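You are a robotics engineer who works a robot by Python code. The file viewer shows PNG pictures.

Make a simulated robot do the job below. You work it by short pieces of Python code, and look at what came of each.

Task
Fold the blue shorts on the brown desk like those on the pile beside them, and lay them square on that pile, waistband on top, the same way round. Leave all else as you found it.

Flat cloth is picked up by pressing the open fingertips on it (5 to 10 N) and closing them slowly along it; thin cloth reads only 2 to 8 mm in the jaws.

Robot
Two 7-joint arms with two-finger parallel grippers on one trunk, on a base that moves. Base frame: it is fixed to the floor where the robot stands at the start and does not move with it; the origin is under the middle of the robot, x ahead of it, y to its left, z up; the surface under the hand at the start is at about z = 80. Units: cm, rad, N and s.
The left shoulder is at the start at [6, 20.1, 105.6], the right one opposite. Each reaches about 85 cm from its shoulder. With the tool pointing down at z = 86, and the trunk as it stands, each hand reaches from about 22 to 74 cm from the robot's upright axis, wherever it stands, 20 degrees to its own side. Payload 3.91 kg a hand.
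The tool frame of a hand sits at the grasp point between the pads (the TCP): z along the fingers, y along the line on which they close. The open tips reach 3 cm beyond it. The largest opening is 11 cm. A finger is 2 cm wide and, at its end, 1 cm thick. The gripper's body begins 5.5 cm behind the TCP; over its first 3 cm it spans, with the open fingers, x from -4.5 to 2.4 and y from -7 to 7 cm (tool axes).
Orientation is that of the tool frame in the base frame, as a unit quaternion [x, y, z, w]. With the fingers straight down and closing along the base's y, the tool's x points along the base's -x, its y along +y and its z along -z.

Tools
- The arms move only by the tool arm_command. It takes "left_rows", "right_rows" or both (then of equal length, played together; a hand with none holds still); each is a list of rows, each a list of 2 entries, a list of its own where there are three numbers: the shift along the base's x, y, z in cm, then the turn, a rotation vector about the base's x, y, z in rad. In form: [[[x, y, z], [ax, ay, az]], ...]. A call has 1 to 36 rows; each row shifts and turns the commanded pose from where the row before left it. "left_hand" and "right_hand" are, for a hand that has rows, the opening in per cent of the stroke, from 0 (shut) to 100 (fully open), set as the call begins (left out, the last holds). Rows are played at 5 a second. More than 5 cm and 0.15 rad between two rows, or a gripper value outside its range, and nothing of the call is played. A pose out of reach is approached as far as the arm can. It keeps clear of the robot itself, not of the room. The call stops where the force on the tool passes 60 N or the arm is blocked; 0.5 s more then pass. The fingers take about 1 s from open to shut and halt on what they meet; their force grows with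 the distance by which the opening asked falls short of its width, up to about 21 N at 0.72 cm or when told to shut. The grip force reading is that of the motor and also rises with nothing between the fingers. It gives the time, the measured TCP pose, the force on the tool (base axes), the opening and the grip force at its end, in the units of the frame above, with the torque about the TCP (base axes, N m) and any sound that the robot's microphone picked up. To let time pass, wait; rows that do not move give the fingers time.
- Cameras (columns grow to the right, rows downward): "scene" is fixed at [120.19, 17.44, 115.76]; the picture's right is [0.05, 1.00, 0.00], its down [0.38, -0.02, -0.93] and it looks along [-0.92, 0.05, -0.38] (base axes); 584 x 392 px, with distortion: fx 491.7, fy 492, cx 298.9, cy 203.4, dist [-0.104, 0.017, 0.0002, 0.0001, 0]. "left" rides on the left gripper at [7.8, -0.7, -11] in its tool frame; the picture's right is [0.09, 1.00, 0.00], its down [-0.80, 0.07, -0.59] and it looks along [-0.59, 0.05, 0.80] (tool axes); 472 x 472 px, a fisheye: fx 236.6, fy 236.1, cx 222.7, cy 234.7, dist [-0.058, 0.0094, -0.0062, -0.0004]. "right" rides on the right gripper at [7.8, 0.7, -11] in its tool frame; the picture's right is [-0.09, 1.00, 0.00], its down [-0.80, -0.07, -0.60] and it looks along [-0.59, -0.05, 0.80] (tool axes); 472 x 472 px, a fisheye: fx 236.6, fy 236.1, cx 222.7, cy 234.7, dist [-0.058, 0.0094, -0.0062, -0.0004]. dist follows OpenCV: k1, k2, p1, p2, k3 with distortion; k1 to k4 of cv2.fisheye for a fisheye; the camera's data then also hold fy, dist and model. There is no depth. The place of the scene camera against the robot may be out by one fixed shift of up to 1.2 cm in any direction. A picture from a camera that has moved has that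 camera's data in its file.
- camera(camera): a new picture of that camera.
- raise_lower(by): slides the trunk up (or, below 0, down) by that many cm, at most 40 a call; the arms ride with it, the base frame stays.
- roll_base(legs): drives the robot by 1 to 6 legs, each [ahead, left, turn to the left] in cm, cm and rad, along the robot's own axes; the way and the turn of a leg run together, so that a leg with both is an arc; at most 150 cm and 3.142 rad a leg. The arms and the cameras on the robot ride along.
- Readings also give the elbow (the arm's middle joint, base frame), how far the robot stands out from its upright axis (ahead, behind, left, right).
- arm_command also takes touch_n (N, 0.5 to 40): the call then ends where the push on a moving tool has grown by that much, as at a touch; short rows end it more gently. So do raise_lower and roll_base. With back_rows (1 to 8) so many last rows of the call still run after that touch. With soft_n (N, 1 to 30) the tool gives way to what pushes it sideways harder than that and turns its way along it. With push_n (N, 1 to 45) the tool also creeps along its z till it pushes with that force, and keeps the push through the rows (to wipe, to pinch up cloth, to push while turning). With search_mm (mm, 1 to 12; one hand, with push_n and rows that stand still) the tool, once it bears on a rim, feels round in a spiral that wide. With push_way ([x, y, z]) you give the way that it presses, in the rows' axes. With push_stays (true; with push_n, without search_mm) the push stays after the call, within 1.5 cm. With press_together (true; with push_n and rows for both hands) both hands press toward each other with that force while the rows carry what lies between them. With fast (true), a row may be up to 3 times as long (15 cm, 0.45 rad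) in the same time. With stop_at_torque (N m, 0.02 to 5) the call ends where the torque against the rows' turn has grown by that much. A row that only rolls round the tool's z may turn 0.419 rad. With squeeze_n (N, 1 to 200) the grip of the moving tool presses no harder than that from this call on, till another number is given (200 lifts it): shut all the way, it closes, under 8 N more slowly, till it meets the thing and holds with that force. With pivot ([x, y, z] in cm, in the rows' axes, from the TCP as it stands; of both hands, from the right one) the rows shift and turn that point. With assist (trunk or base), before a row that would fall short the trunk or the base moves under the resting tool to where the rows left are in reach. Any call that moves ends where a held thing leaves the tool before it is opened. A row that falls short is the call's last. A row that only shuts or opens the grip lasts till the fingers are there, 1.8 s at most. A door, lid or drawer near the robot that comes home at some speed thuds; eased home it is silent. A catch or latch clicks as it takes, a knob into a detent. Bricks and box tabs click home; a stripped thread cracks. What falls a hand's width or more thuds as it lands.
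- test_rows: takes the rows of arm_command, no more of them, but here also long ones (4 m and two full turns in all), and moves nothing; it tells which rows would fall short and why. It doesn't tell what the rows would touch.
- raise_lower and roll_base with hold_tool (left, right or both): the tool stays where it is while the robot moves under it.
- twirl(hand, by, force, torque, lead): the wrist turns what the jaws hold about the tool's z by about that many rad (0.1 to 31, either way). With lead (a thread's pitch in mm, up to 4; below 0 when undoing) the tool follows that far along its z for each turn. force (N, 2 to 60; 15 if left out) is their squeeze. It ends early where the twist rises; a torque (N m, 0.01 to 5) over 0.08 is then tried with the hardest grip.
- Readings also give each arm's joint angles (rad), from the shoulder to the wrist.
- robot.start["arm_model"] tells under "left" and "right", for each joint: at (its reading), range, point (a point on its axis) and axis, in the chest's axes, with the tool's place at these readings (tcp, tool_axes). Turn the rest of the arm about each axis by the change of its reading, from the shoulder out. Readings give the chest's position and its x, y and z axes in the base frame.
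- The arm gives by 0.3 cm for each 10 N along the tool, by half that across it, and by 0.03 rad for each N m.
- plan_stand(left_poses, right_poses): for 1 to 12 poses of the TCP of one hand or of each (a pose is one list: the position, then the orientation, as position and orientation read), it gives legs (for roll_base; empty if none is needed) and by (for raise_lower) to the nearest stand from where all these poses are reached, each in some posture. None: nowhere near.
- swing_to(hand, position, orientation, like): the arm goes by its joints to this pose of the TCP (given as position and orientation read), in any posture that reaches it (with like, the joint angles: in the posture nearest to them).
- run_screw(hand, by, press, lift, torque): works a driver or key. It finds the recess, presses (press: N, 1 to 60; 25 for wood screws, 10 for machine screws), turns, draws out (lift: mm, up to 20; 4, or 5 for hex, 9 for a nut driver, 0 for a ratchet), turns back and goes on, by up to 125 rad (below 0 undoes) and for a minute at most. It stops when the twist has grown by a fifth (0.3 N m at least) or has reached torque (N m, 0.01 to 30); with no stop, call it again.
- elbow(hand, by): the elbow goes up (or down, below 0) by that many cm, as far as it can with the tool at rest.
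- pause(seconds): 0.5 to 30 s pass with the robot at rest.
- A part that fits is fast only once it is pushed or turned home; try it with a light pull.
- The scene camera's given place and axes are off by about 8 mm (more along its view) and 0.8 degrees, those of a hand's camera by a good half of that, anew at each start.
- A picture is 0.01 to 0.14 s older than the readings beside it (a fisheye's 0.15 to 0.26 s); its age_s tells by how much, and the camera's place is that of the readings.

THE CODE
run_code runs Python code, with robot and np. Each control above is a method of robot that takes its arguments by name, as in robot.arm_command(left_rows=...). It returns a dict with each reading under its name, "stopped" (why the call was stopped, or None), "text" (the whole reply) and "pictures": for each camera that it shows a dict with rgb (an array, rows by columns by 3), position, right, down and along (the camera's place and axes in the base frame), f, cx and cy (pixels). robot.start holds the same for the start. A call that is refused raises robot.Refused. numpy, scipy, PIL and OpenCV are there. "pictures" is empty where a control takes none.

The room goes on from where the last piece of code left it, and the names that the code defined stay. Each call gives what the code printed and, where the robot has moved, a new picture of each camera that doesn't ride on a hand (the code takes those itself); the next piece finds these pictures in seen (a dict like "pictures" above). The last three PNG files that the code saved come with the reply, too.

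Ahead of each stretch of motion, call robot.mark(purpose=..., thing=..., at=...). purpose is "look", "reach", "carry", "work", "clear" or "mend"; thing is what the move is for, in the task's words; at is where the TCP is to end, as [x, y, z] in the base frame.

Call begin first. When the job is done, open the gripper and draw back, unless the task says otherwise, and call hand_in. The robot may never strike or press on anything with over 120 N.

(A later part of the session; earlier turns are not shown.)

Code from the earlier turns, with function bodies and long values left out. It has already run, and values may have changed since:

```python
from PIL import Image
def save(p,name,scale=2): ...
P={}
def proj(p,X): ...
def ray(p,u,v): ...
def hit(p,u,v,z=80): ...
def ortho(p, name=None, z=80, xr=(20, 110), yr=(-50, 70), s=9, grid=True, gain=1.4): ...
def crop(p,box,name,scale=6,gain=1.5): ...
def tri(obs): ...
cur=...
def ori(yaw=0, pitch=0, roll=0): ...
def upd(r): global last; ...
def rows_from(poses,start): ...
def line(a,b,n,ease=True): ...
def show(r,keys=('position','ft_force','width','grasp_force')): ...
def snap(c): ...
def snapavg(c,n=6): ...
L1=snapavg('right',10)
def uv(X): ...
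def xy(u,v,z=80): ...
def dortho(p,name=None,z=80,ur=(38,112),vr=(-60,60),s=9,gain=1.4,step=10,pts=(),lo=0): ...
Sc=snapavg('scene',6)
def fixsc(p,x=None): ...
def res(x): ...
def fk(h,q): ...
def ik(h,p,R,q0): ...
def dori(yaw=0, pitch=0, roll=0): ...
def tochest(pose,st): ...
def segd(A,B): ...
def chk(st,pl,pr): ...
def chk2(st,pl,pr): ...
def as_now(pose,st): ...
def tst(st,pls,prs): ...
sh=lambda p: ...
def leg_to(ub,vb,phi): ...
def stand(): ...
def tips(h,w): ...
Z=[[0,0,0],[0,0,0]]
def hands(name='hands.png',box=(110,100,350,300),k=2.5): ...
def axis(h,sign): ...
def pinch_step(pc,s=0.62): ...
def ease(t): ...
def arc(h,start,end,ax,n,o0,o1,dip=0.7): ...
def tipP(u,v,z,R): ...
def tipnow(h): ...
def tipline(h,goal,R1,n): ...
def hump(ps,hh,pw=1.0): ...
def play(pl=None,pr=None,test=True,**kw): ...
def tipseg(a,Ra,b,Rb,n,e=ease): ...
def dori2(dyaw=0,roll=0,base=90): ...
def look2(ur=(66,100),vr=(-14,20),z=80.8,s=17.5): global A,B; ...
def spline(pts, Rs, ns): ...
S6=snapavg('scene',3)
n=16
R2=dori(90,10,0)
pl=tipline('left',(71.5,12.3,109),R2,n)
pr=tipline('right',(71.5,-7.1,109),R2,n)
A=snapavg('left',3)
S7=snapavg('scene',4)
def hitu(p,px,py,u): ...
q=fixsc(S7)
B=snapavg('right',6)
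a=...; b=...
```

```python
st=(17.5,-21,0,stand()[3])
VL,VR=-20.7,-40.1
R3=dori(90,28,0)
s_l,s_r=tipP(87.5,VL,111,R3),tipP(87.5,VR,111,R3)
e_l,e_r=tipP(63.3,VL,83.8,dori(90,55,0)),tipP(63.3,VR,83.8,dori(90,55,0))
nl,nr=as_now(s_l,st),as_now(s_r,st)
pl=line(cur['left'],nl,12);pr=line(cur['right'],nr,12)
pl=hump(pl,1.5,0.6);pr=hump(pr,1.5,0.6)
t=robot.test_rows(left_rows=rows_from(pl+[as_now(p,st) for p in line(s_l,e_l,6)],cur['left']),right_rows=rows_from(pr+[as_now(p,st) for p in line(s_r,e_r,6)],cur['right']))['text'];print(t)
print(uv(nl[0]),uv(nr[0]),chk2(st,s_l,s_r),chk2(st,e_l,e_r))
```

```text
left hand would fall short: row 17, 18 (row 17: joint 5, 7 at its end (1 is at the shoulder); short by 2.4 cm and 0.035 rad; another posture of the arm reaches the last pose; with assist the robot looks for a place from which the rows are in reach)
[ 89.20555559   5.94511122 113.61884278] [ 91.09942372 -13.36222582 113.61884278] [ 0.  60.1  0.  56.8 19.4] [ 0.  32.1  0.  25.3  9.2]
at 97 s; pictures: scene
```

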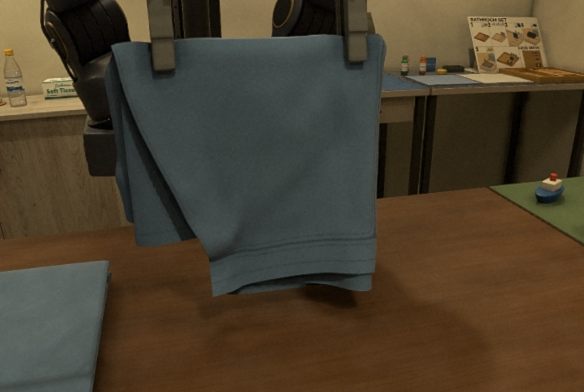

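```python
print(last['left_joint angles'],last['right_joint angles'])
def trial(ub,vb,phi,p0,p1,u0=87.5):
    st=(ub,vb,phi,stand()[3])
    s_l,s_r=tipP(u0,VL,111,dori(90,p0,0)),tipP(u0,VR,111,dori(90,p0,0))
    e_l,e_r=tipP(63.3,VL,83.8,dori(90,p1,0)),tipP(63.3,VR,83.8,dori(90,p1,0))
    x_l,x_r=tipP(57,VL,87,dori(90,p1-8,0)),tipP(57,VR,87,dori(90,p1-8,0))
    pl=line(cur['left'],as_now(s_l,st),8);pr=line(cur['right'],as_now(s_r,st),8)
    t=robot.test_rows(left_rows=rows_from(pl+[as_now(p,st) for p in line(s_l,e_l,10)+line(e_l,x_l,3)],cur['left']),right_rows=rows_from(pr+[as_now(p,st) for p in line(s_r,e_r,10)+line(e_r,x_r,3)],cur['right']))['text']
    print((ub,vb,phi,p0,p1),t[:230])
for a in [(17.5,-21,0,28,40),(17.5,-21,0,28,30),(13,-28,0,35,50),(13,-28,0,35,40),(10,-30,0,42,55),(10,-21,0,42,55),(13,-21,0,35,45),(13,-12,-15,35,50)]: trial(*a)
```

```text
[0.188, 0.716, 0.946, 1.501, -0.96, 1.384, 2.375] [-0.389, 0.459, -0.012, 1.595, -0.449, 1.094, -0.918]
(17.5, -21, 0, 28, 40) left hand would fall short: row 21 (row 21: joint 2, 6, 7 at its end (1 is at the shoulder); short by 1.9 cm and 0.035 rad; another posture of the arm reaches the last pose; with assist the robot looks for a place from which the r
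(17.5, -21, 0, 28, 30) left hand would fall short: row 21 (row 21: joint 6, 7 at its end (1 is at the shoulder); short by 1.7 cm and 0.035 rad; another posture of the arm reaches the last pose; with assist the robot looks for a place from which the rows
(13, -28, 0, 35, 50) left hand would fall short: row 18 (row 18: joint 5, 7 at its end (1 is at the shoulder); short by 1.9 cm and 0.017 rad; another posture of the arm reaches the last pose; with assist the robot looks for a place from which the rows
(13, -28, 0, 35, 40) every row is in reach
(10, -30, 0, 42, 55) left hand would fall short: row 17, 18 (row 17: joint 5, 7 at its end (1 is at the shoulder); short by 1.8 cm and 0.017 rad; another posture of the arm reaches the last pose; with assist the robot looks for a place from which the 
(10, -21, 0, 42, 55) left hand would fall short: row 17, 18 (row 17: joint 5, 7 at its end (1 is at the shoulder); short by 3.1 cm and 0.017 rad; another posture of the arm reaches the last pose; with assist the robot looks for a place from which the 
(13, -21, 0, 35, 45) every row is in reach
(13, -12, -15, 35, 50) left hand would fall short: row 17 (row 17: the arm would meet the other arm; short by 1.9 cm and 0.017 rad; another posture of the arm reaches the last pose; with assist the robot looks for a place from which the rows are in reac
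at 97 s; pictures: scene
```

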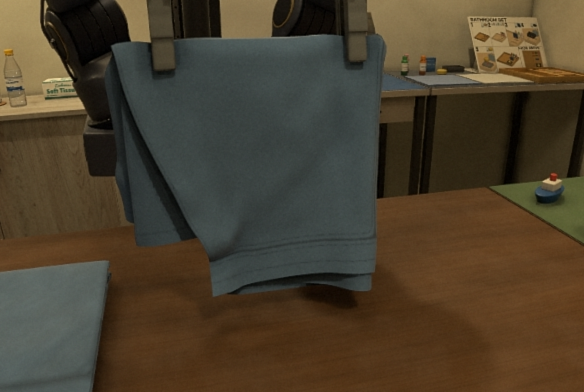

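```python
for a in [(12.5,-34,0,36,55),(12.5,-34,0,36,48),(12.5,-38,0,38,55),(12.5,-38,0,38,60),(12.5,-31,5,36,50),(12.5,-36,6,36,55),(13,-25,0,35,45),(13,-25,0,35,50),(13,-21,0,35,50)]: trial(*a,u0=87)
print(last['left_elbow'],last['right_elbow'])
```

```text
(12.5, -34, 0, 36, 55) left hand would fall short: row 17, 18 (row 17: joint 5, 7 at its end (1 is at the shoulder); short by 1.6 cm and 0.017 rad; another posture of the arm reaches the last pose; with assist the robot looks for a place from which the 
(12.5, -34, 0, 36, 48) every row is in reach
(12.5, -38, 0, 38, 55) left hand would fall short: row 17, 18 (row 17: joint 5, 7 at its end (1 is at the shoulder); short by 1.2 cm and 0.017 rad; another posture of the arm reaches the last pose; with assist the robot looks for a place from which the 
(12.5, -38, 0, 38, 60) left hand would fall short: row 16, 17, 18 (row 16: the arm would meet the other arm; short by 3.1 cm and 0.035 rad; another posture of the arm reaches the last pose; with assist the robot looks for a place from which the rows are
(12.5, -31, 5, 36, 50) left hand would fall short: row 18 (row 18: joint 5, 7 at its end (1 is at the shoulder); short by 0.7 cm and 0.017 rad; another posture of the arm reaches the last pose; with assist the robot looks for a place from which the rows
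(12.5, -36, 6, 36, 55) left hand would fall short: row 17, 18 (row 17: joint 5, 7 at its end (1 is at the shoulder); short by 0.8 cm and 0.017 rad; another posture of the arm reaches the last pose; with assist the robot looks for a place from which the 
(13, -25, 0, 35, 45) every row is in reach
(13, -25, 0, 35, 50) left hand would fall short: row 18 (row 18: joint 5, 7 at its end (1 is at the shoulder); short by 2.3 cm and 0.017 rad; another posture of the arm reaches the last pose; with assist the robot looks for a place from which the rows
(13, -21, 0, 35, 50) left hand would fall short: row 17, 18 (row 17: joint 5, 7 at its end (1 is at the shoulder); short by 0.5 cm and 0.017 rad; another posture of the arm reaches the last pose; with assist the robot looks for a place from which the 
[37.7, 42.5, 134.2] [46.8, -15.3, 142.1]
at 97 s; pictures: scene
```

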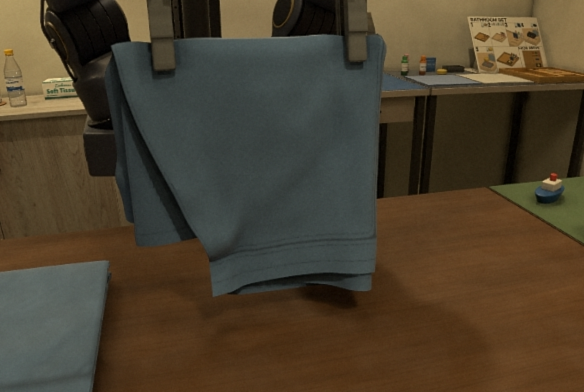

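```python
trial(12,-30,0,38,45,u0=87)
st=(12,-30,0,stand()[3]);R3=dori(90,38,0)
s_l,s_r=tipP(87,VL,111.5,R3),tipP(87,VR,111.5,R3)
nl,nr=as_now(s_l,st),as_now(s_r,st)
pl=hump(line(cur['left'],nl,16),1.2,0.6);pr=hump(line(cur['right'],nr,16),1.2,0.6)
print(uv(nl[0]),uv(nr[0]),leg_to(*st[:3]))
```

```text
(12, -30, 0, 38, 45) every row is in reach
[ 92.86659984  15.34741951 113.83403226] [ 94.76046796  -3.95991753 113.83403226] [-10.379089886027096, -28.488846506175097, -0.09777779452464072]
at 97 s; pictures: scene
```

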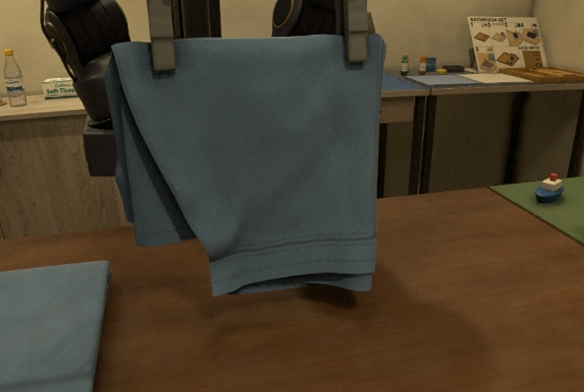

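```python
r=play(pl,pr)
if r:
    r=upd(robot.roll_base(legs=[leg_to(*st[:3])]));show(r);print(stand(),tipnow('left'),tipnow('right'))
    A=snapavg('left',4);B=snapavg('right',4);Image.fromarray(np.clip(np.hstack([A['rgb'],B['rgb']])*1.4,0,255).astype(np.uint8)).save('full.png')
    a=dortho(A,z=82,ur=(55,100),vr=(-54,-8),s=13,step=5);b=dortho(B,z=82,ur=(55,100),vr=(-54,-8),s=13,step=5)
    Image.fromarray(np.hstack([a,b])).save('d2.png')
```

```text
t 100.2 stopped None
left {'position': [88.08, 33.27, 113.78], 'ft_force': [0.2, -0.5, -1.5], 'width': 1.12, 'grasp_force': 16.9}
right {'position': [93.73, 14.66, 113.85], 'ft_force': [0.8, -0.6, -2.2], 'width': 1.22, 'grasp_force': 21.0}
(np.float64(21.0), np.float64(-1.0), np.float64(5.6), 6.1) [ 94.74  15.54 111.42] [ 96.63  -3.81 111.49]
t 102.7 stopped None
left {'position': [87.36, -3.26, 113.8], 'ft_force': [-0.3, -0.5, -1.5], 'width': 1.12, 'grasp_force': 16.5}
right {'position': [91.25, -22.3, 113.84], 'ft_force': [0.7, -1.0, -2.1], 'width': 1.22, 'grasp_force': 21.1}
(np.float64(12.0), np.float64(-29.7), np.float64(0.0), 6.1) [ 86.88367596 -20.31097512 111.44301363] [ 86.96423514 -39.75047371 111.48048247]
at 104 s; pictures: scene, full.png, d2.png
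```

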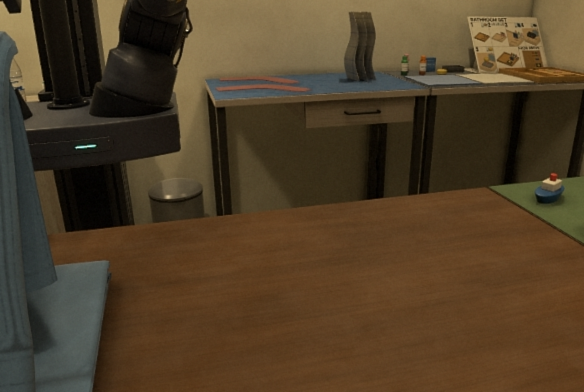

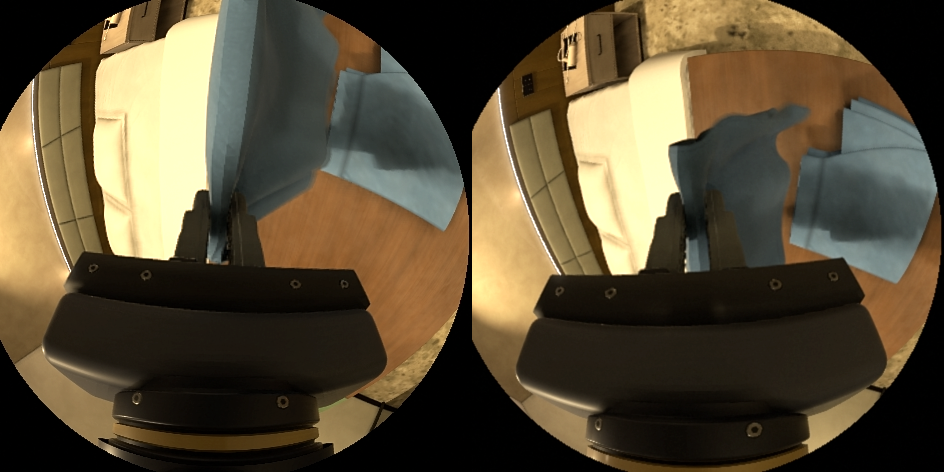

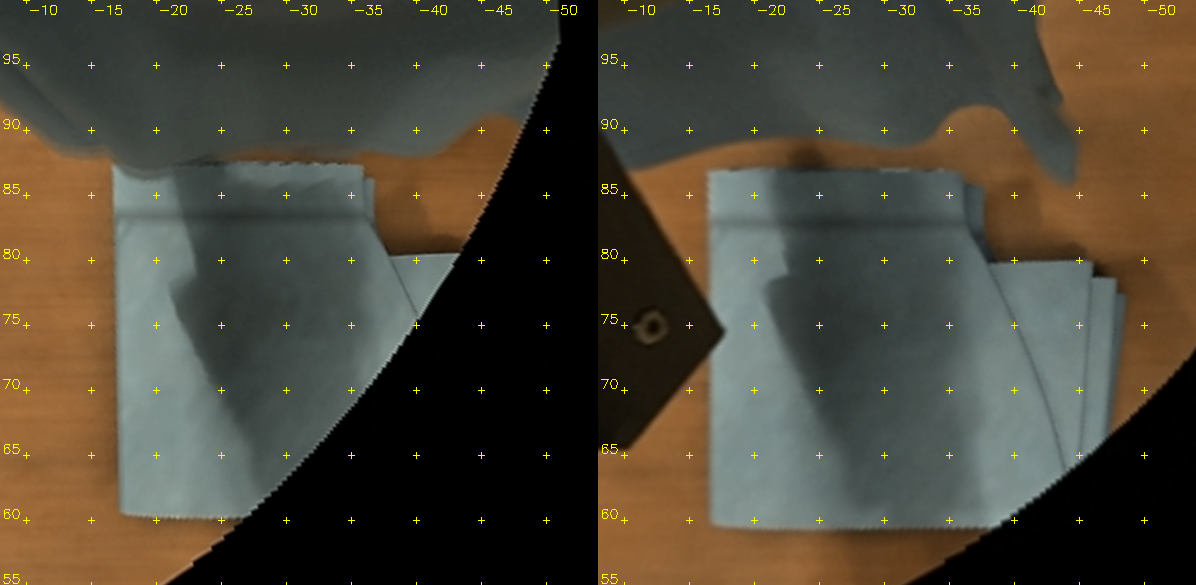

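```python
def lay(h,v):
    t0=tipnow(h)
    return spline([t0,(86.2,v,107.5),(83.3,v,102),(77.5,v,98.2),(64.2,v,85.4)],[cur[h][1],dori(90,38),dori(90,38),dori(90,39),dori(90,45)],[4,4,4,12])
pl,pr=lay('left',-20.8),lay('right',-40.2)
r=play(pl,pr)
if r:
    print(r['left_joint angles'],r['right_joint angles'])
    A=snapavg('left',4);B=snapavg('right',4);Image.fromarray(np.clip(np.hstack([A['rgb'],B['rgb']])*1.4,0,255).astype(np.uint8)).save('full.png')
    a=dortho(A,z=83,ur=(52,97),vr=(-54,-8),s=13,step=5);b=dortho(B,z=83,ur=(52,97),vr=(-54,-8),s=13,step=5)
    Image.fromarray(np.hstack([a,b])).save('d2.png');crop(snapavg('scene',4),(0,170,220,392),'c1.png',4,1.7)
```

```text
t 111.2 stopped None
left {'position': [64.98, -8.24, 87.52], 'ft_force': [-0.1, 0.3, -0.7], 'width': 1.12, 'grasp_force': 16.7}
right {'position': [68.7, -27.18, 87.56], 'ft_force': [1.5, -0.9, -1.3], 'width': 1.22, 'grasp_force': 20.3}
(np.float64(12.0), np.float64(-29.7), np.float64(0.0), 6.1) [ 64.23 -20.8   85.4 ] [ 64.16 -40.12  85.43]
[0.726, 1.705, 1.176, 2.072, -2.719, 1.518, 2.983] [-1.042, 1.443, -0.993, 2.094, -0.295, -0.606, -0.449]
at 111 s; pictures: scene, full.png, d2.png, c1.png
```

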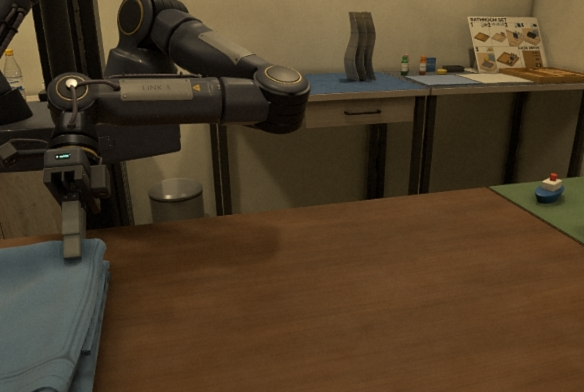

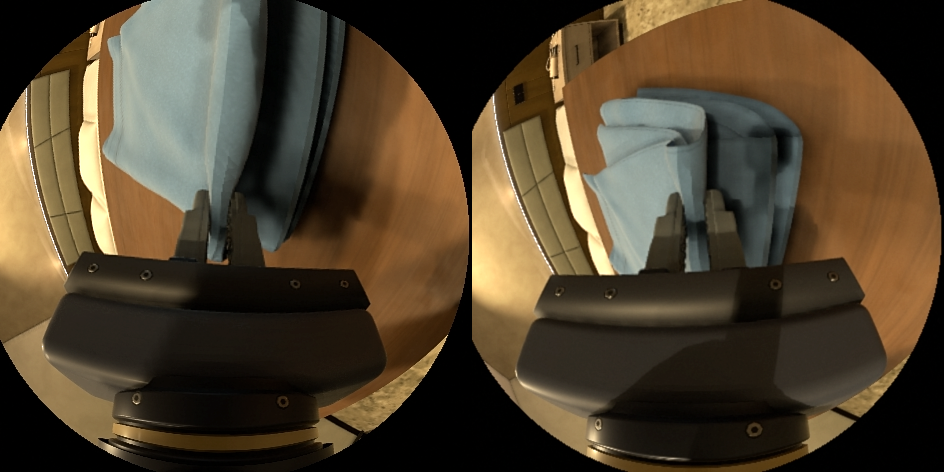

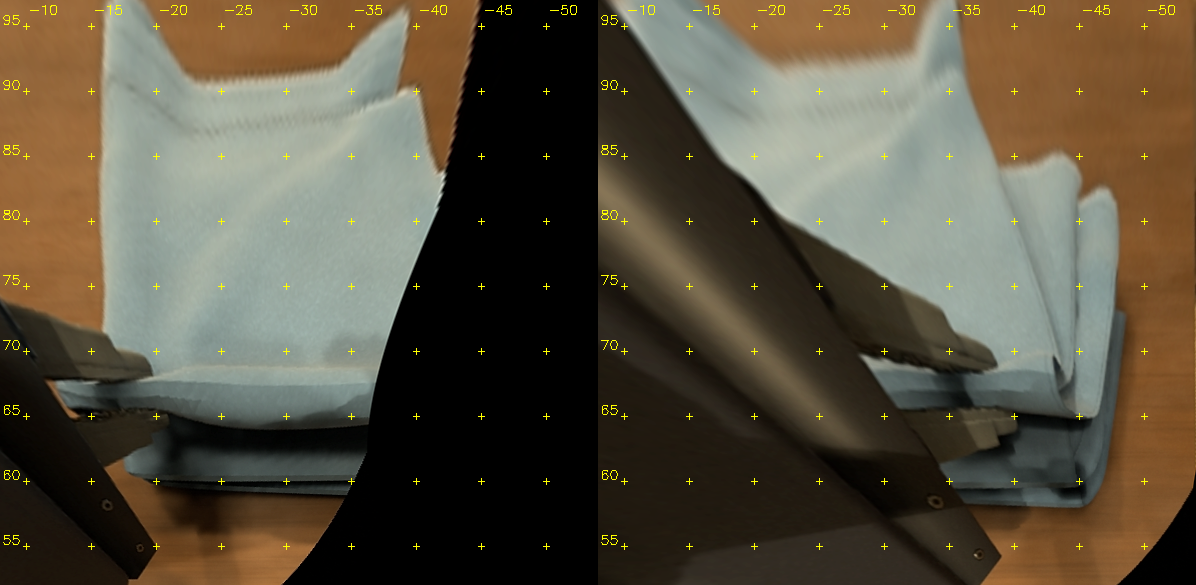

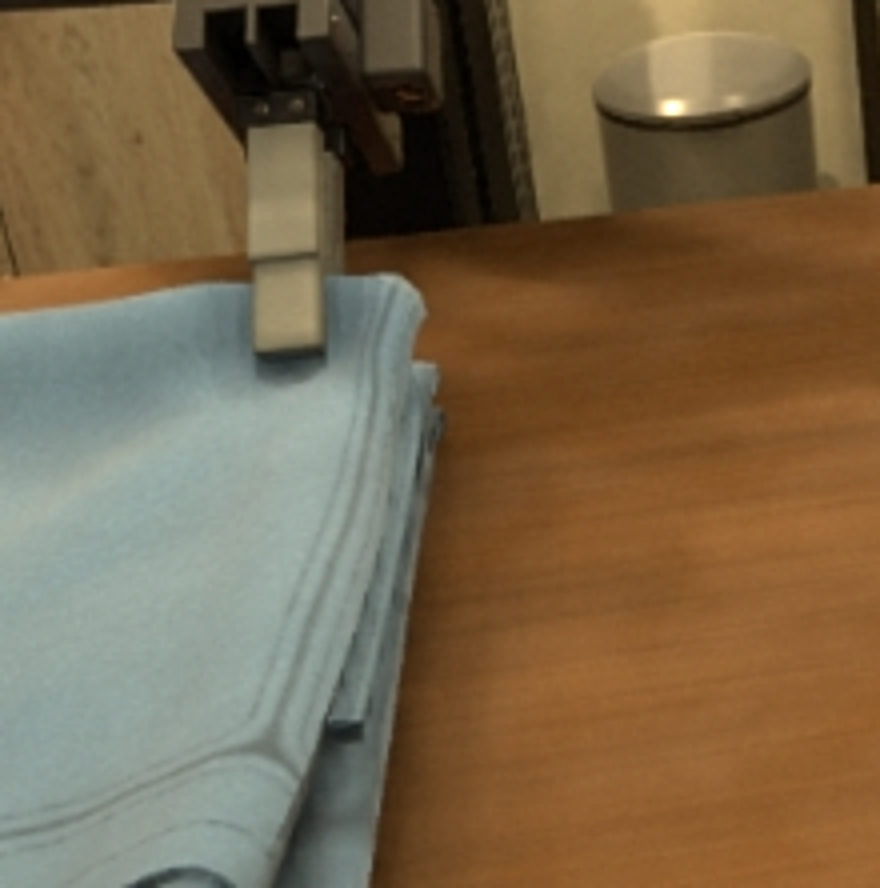

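```python
q=fixsc(P['scene'])
for nm,(a,b),zs in [('pile edge',(372,880),(82,)),('pile edge',(415,540),(82,)),('pile corner',(436,366),(82,)),('my edge waist',(275,865),(83.3,84)),('my edge mid',(375,570),(83.3,84)),('leg corner',(362,738),(82.3,)),('seam junction',(272,752),(84,84.7))]:
    print(nm,[uv(hit(q,a/4-.5,170+b/4-.5,z)).round(1).tolist() for z in zs])
print(uv(A['position']),uv(B['position']))
# waistband corners and seam from two views
for nm,a,b in [('waist R corner',(108,39),(112,175))]:
    X,e=tri([(A,*a),(B,*b)]);print(nm,uv(X).round(1),e)
for p1 in (45,42,40):
    pl=tipline('left',(61.8,-20.6,84.0),dori(90,p1),3);pr=tipline('right',(61.8,-40.0,84.0),dori(90,p1),3)
    xl=tipseg((61.8,-20.6,84.0),dori(90,p1),(57.5,-20.6,87.5),dori(90,p1-8),4);xr=tipseg((61.8,-40,84.0),dori(90,p1),(57.5,-40,87.5),dori(90,p1-8),4)
    print(p1,robot.test_rows(left_rows=rows_from(pl+xl,cur['left']),right_rows=rows_from(pr+xr,cur['right']))['text'][:250])
```

```text
pile edge [[85.7, -15.7, 82.0]]
pile edge [[71.1, -16.6, 82.0]]
pile corner [[59.8, -17.3, 82.0]]
my edge waist [[86.4, -17.4, 83.3], [87.3, -17.1, 84.0]]
my edge mid [[74.6, -16.9, 83.3], [75.8, -16.7, 84.0]]
leg corner [[80.8, -16.6, 82.3]]
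seam junction [[83.2, -17.9, 84.0], [84.2, -17.6, 84.7]]
[ 54.79197654 -28.68229257  95.68      ] [ 53.80489701 -47.75868044  94.85      ]
waist R corner [ 89.1 -37.5  85.1] [array([-0.4,  0. ]), array([ 0.4, -0.1])]
45 every row is in reach
42 every row is in reach
40 every row is in reach
at 111 s; pictures: scene
```

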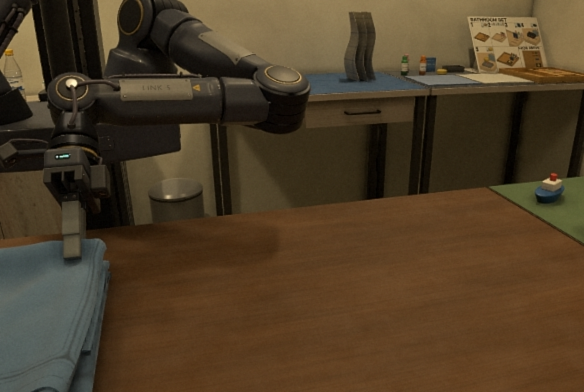

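```python
r=play(tipline('left',(62.0,-20.4,84.0),dori(90,44),4),tipline('right',(62.0,-39.8,84.0),dori(90,44),4))
if r:
    A=snapavg('left',3);B=snapavg('right',3);Image.fromarray(np.clip(np.hstack([A['rgb'],B['rgb']])*1.4,0,255).astype(np.uint8)).save('full.png')
    crop(snapavg('scene',4),(0,170,220,392),'c1.png',4,1.7)
    def away(h,v,vo):
        t0=tipnow(h)
        return [cur[h]]*3+spline([t0,(58.3,v,86.9),(57,v,93),(64,v+vo,106)],[cur[h][1],dori(90,40),dori(90,26),dori(90,8)],[4,4,7])
    pl,pr=away('left',-20.4,3),away('right',-39.8,0)
    print(robot.test_rows(left_rows=rows_from(pl,cur['left']),right_rows=rows_from(pr,cur['right']))['text'])
```

```text
t 112.5 stopped None
left {'position': [62.93, -8.24, 86.37], 'ft_force': [4.7, 0.2, 4.3], 'width': 1.12, 'grasp_force': 16.2}
right {'position': [66.58, -27.24, 86.19], 'ft_force': [2.7, -1.0, -0.1], 'width': 1.22, 'grasp_force': 20.9}
(np.float64(12.0), np.float64(-29.7), np.float64(0.0), 6.1) [ 62.2  -20.43  84.23] [ 62.04 -39.76  84.03]
every row is in reach
at 113 s; pictures: scene, full.png, c1.png
```

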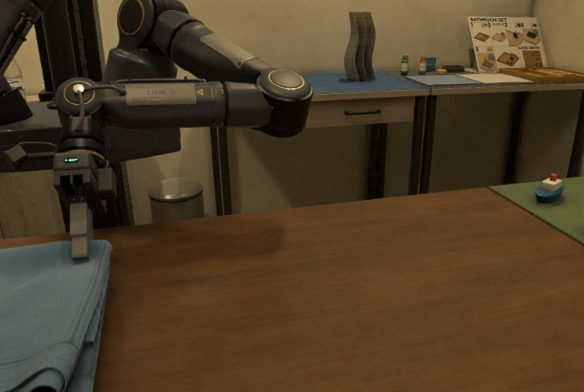

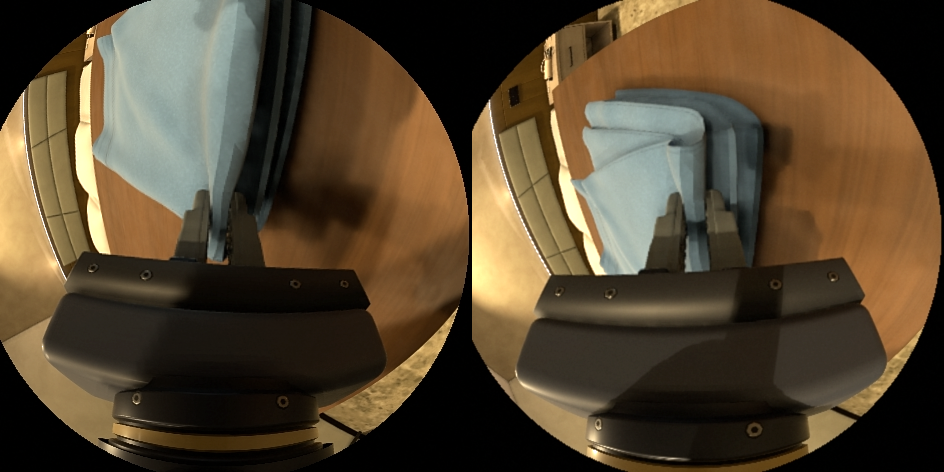

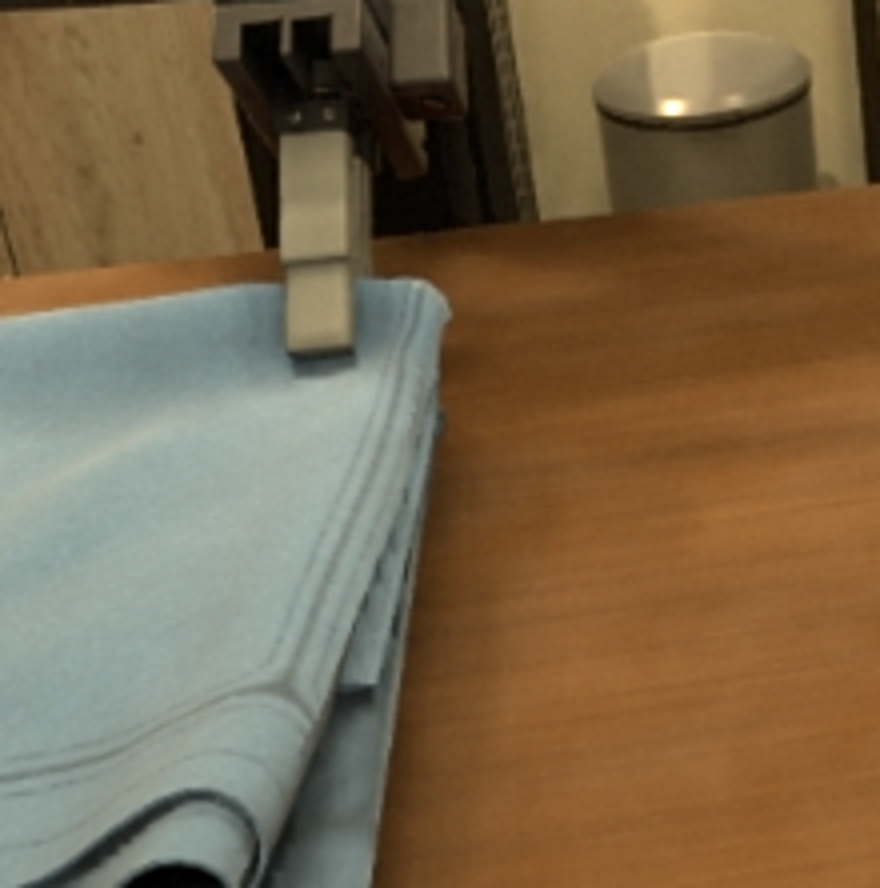

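```python
def away(h,v,vo):
    t0=tipnow(h);t1=t0+np.array([0.2,0,0.85])
    return [tipP(*t1,cur[h][1])]*3+spline([t1,(58.6,v,87.6),(57.5,v,93),(64,v+vo,104)],[cur[h][1],dori(90,40),dori(90,26),dori(90,8)],[4,4,6])
pl,pr=away('left',-20.4,2),away('right',-39.8,1)
robot.mark(purpose='clear',thing='the blue shorts on the pile',at=list(pl[-1][0]))
r=play(pl,pr,left_hand=26,right_hand=26)
if r:
    A=snapavg('left',5);B=snapavg('right',5);Image.fromarray(np.clip(np.hstack([A['rgb'],B['rgb']])*1.4,0,255).astype(np.uint8)).save('full.png')
    a=dortho(A,z=83.2,ur=(52,97),vr=(-54,-8),s=13,step=5);b=dortho(B,z=83.2,ur=(52,97),vr=(-54,-8),s=13,step=5)
    Image.fromarray(np.hstack([a,b])).save('d2.png');crop(snapavg('scene',4),(0,170,220,392),'c1.png',4,1.7)
```

```text
t 117.2 stopped None
left {'position': [65.78, -5.63, 106.81], 'ft_force': [0.2, -0.2, 0.0], 'width': 2.81, 'grasp_force': 0.1}
right {'position': [69.96, -25.68, 106.83], 'ft_force': [0.3, -1.4, -0.8], 'width': 2.81, 'grasp_force': 0.1}
(np.float64(12.0), np.float64(-29.7), np.float64(0.0), 6.1) [ 63.78 -18.39 103.83] [ 63.99 -38.89 103.86]
at 117 s; pictures: scene, full.png, d2.png, c1.png
```

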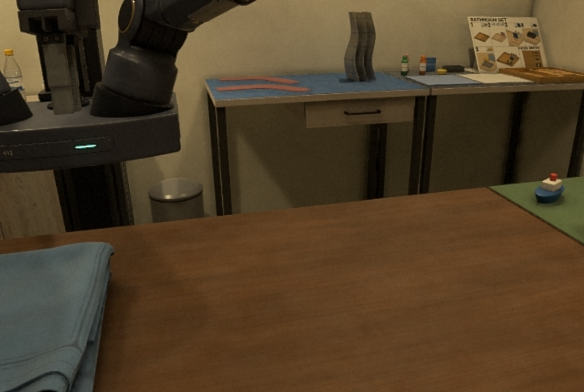

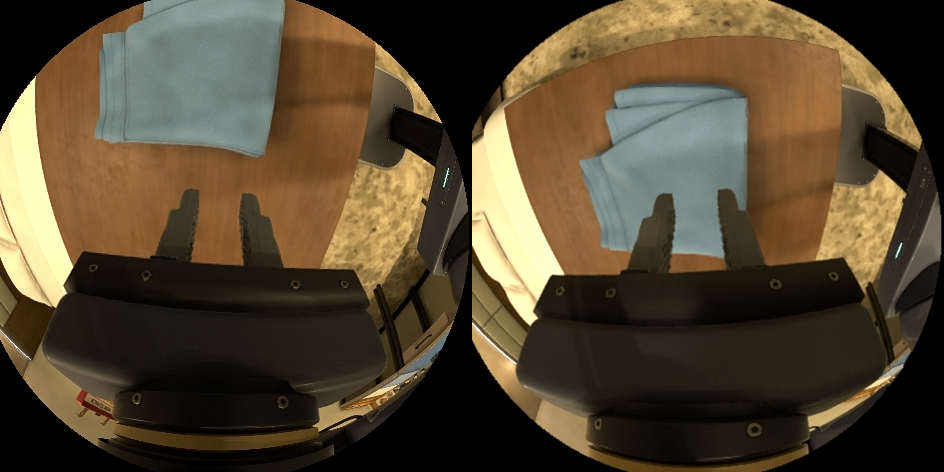

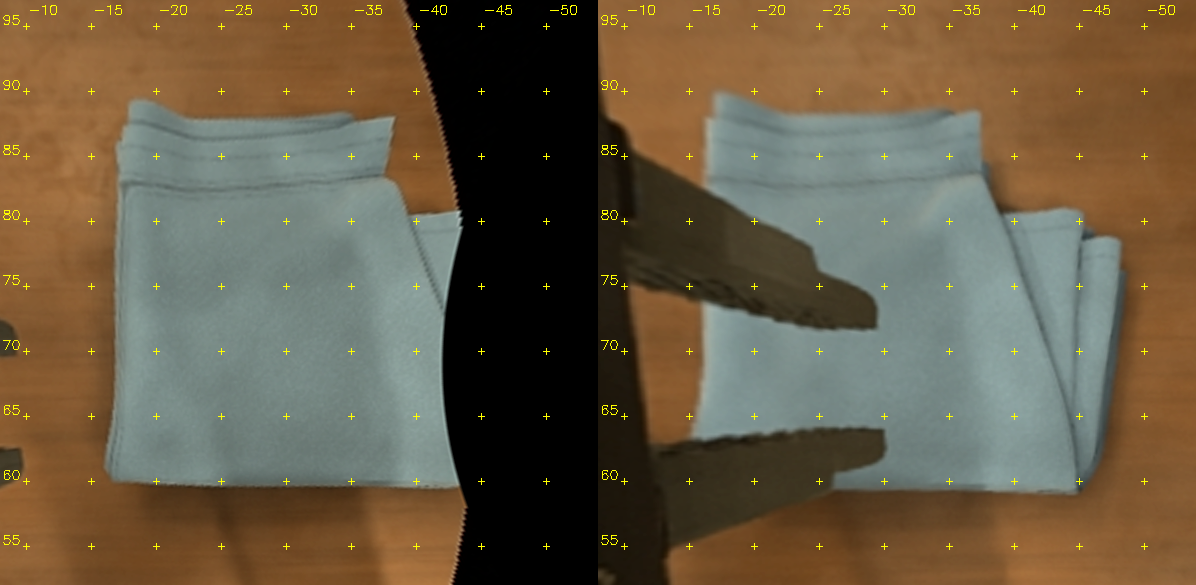

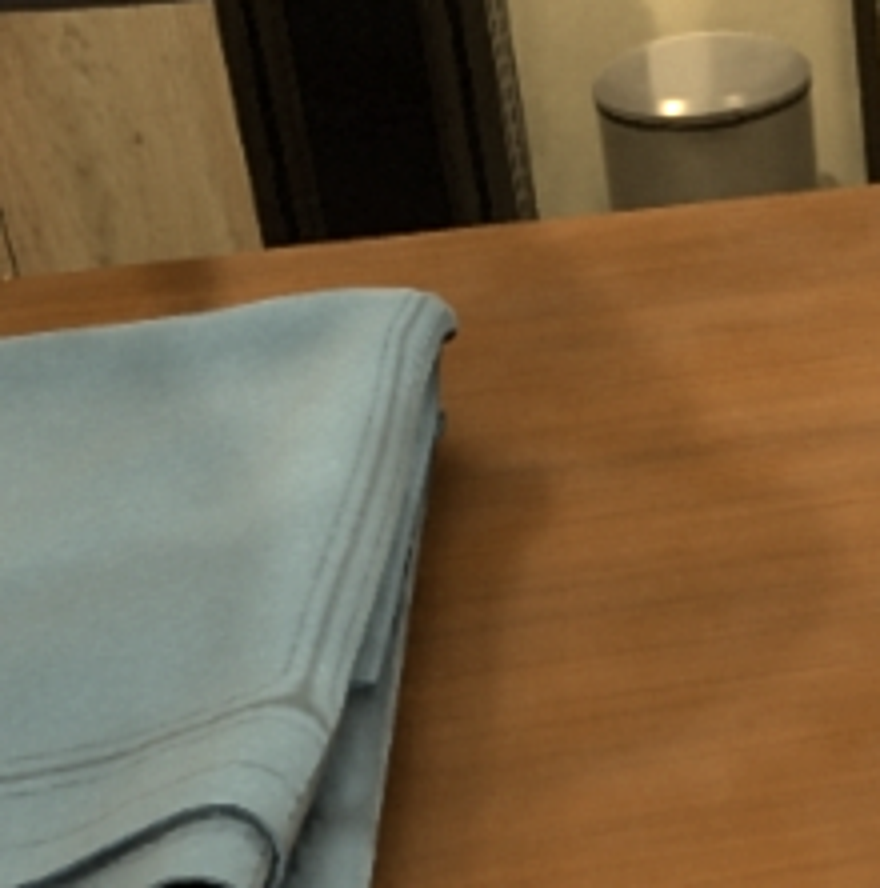

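```python
S8=snapavg('scene',6);q=fixsc(S8)
for a,b in [(0,337),(200,313),(330,290),(410,289)]: print('near edge top',hitu(q,a/4-.5,170+b/4-.5,61))
print('pile corner before',hitu(q,108.3,260.3,60.2))
for a,b in [(0,878),(220,805)]: print('waist edge',hitu(q,a/4-.5,170+b/4-.5,86.6))
a=dortho(L1,z=82,ur=(52,94),vr=(-54,-10),s=13,step=5);b=dortho(B,z=83.4,ur=(52,94),vr=(-54,-10),s=13,step=5)
Image.fromarray(np.hstack([a,b])).save('d2.png')
Image.fromarray(np.clip(np.hstack([Sc['rgb'],S8['rgb']])*1.5,0,255).astype(np.uint8)).save('c1.png')
crop(B,(90,70,300,270),'c2.png',5,1.8)
```

```text
near edge top [ 61.  -30.6  85.3]
near edge top [ 61.  -24.2  85.4]
near edge top [ 61.  -20.   85.7]
near edge top [ 61.  -17.5  85.5]
pile corner before [ 60.2 -17.3  82.3]
waist edge [ 86.6 -23.   84. ]
waist edge [ 86.6 -18.1  85.2]
at 117 s; pictures: d2.png, c1.png, c2.png
```

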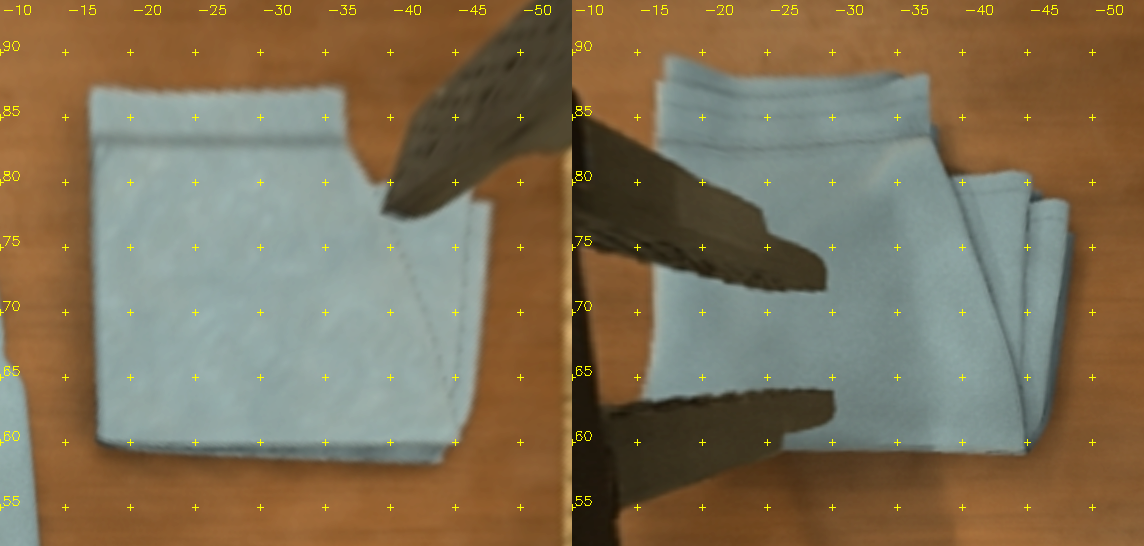

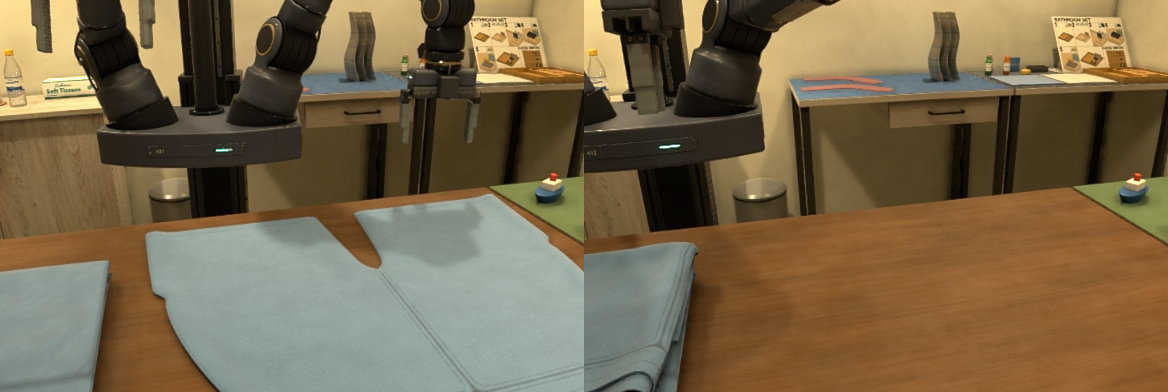

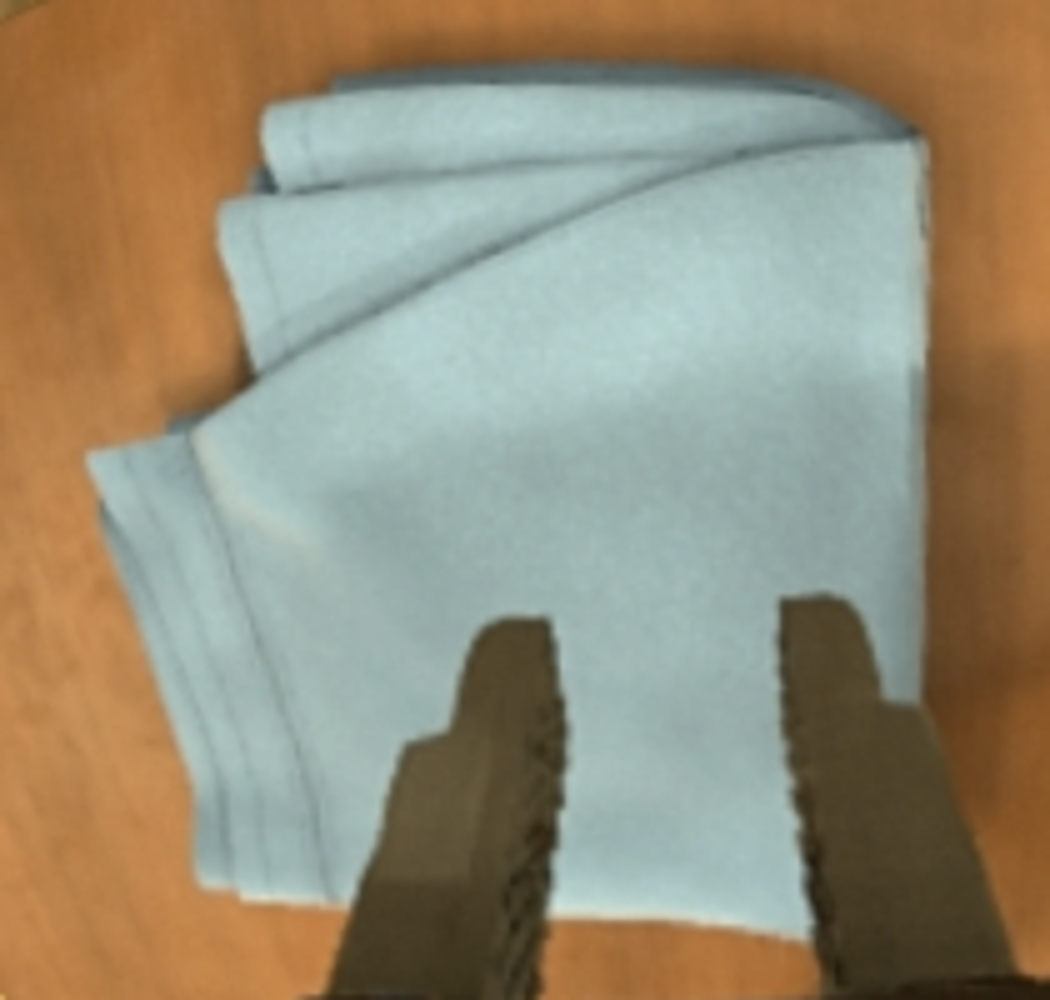

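```python
pl=tipline('left',(55,-13,105),dori(80,0),5);pr=tipline('right',(55,-42,105),dori(80,0),5)
robot.mark(purpose='clear',thing='the pile with the blue shorts on it',at=list(pl[-1][0]))
r=play(pl,pr,left_hand=100,right_hand=100)
A=snapavg('left',3);B=snapavg('right',3)
a=dortho(A,z=83.4,ur=(52,97),vr=(-54,-8),s=13,step=5);b=dortho(B,z=83.4,ur=(52,97),vr=(-54,-8),s=13,step=5)
Image.fromarray(np.hstack([a,b])).save('d2.png')
```

```text
t 118.7 stopped None
left {'position': [56.45, -1.89, 108.0], 'ft_force': [-0.2, -0.1, 0.1], 'width': 11.0, 'grasp_force': 0.0}
right {'position': [62.19, -30.45, 108.0], 'ft_force': [0.4, -1.3, -0.6], 'width': 11.0, 'grasp_force': 0.1}
(np.float64(12.0), np.float64(-29.7), np.float64(0.0), 6.1) [ 55.   -12.92 105.  ] [ 55.02 -42.03 105.  ]
at 119 s; pictures: scene, d2.png
```

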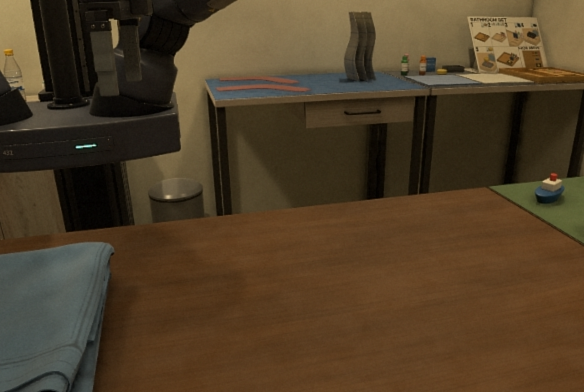

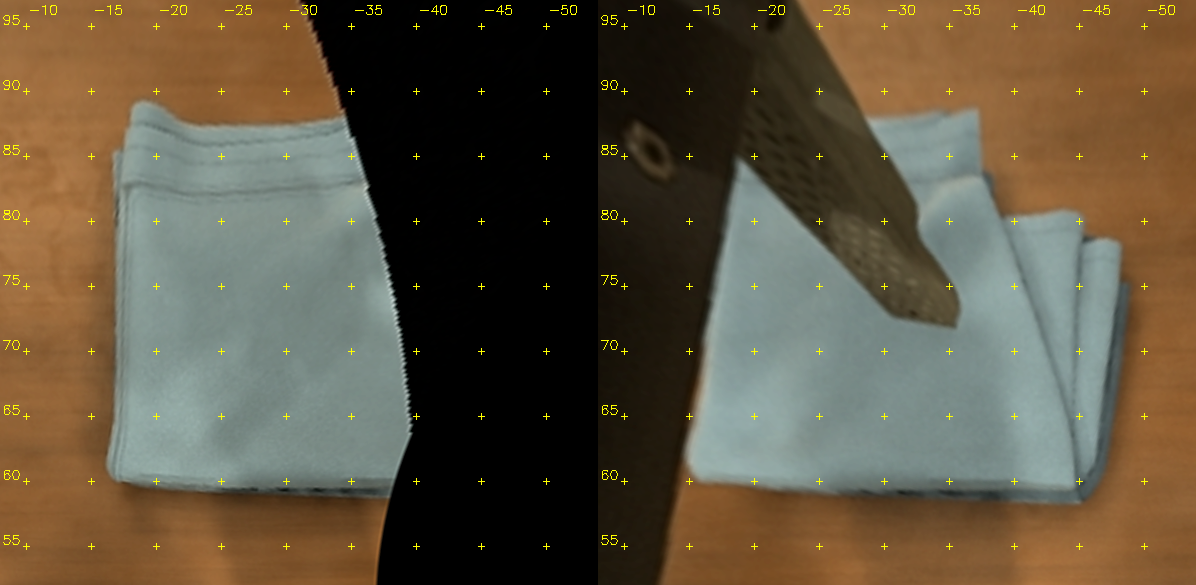

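Request:
hand_in()

```text
Handed in.
```

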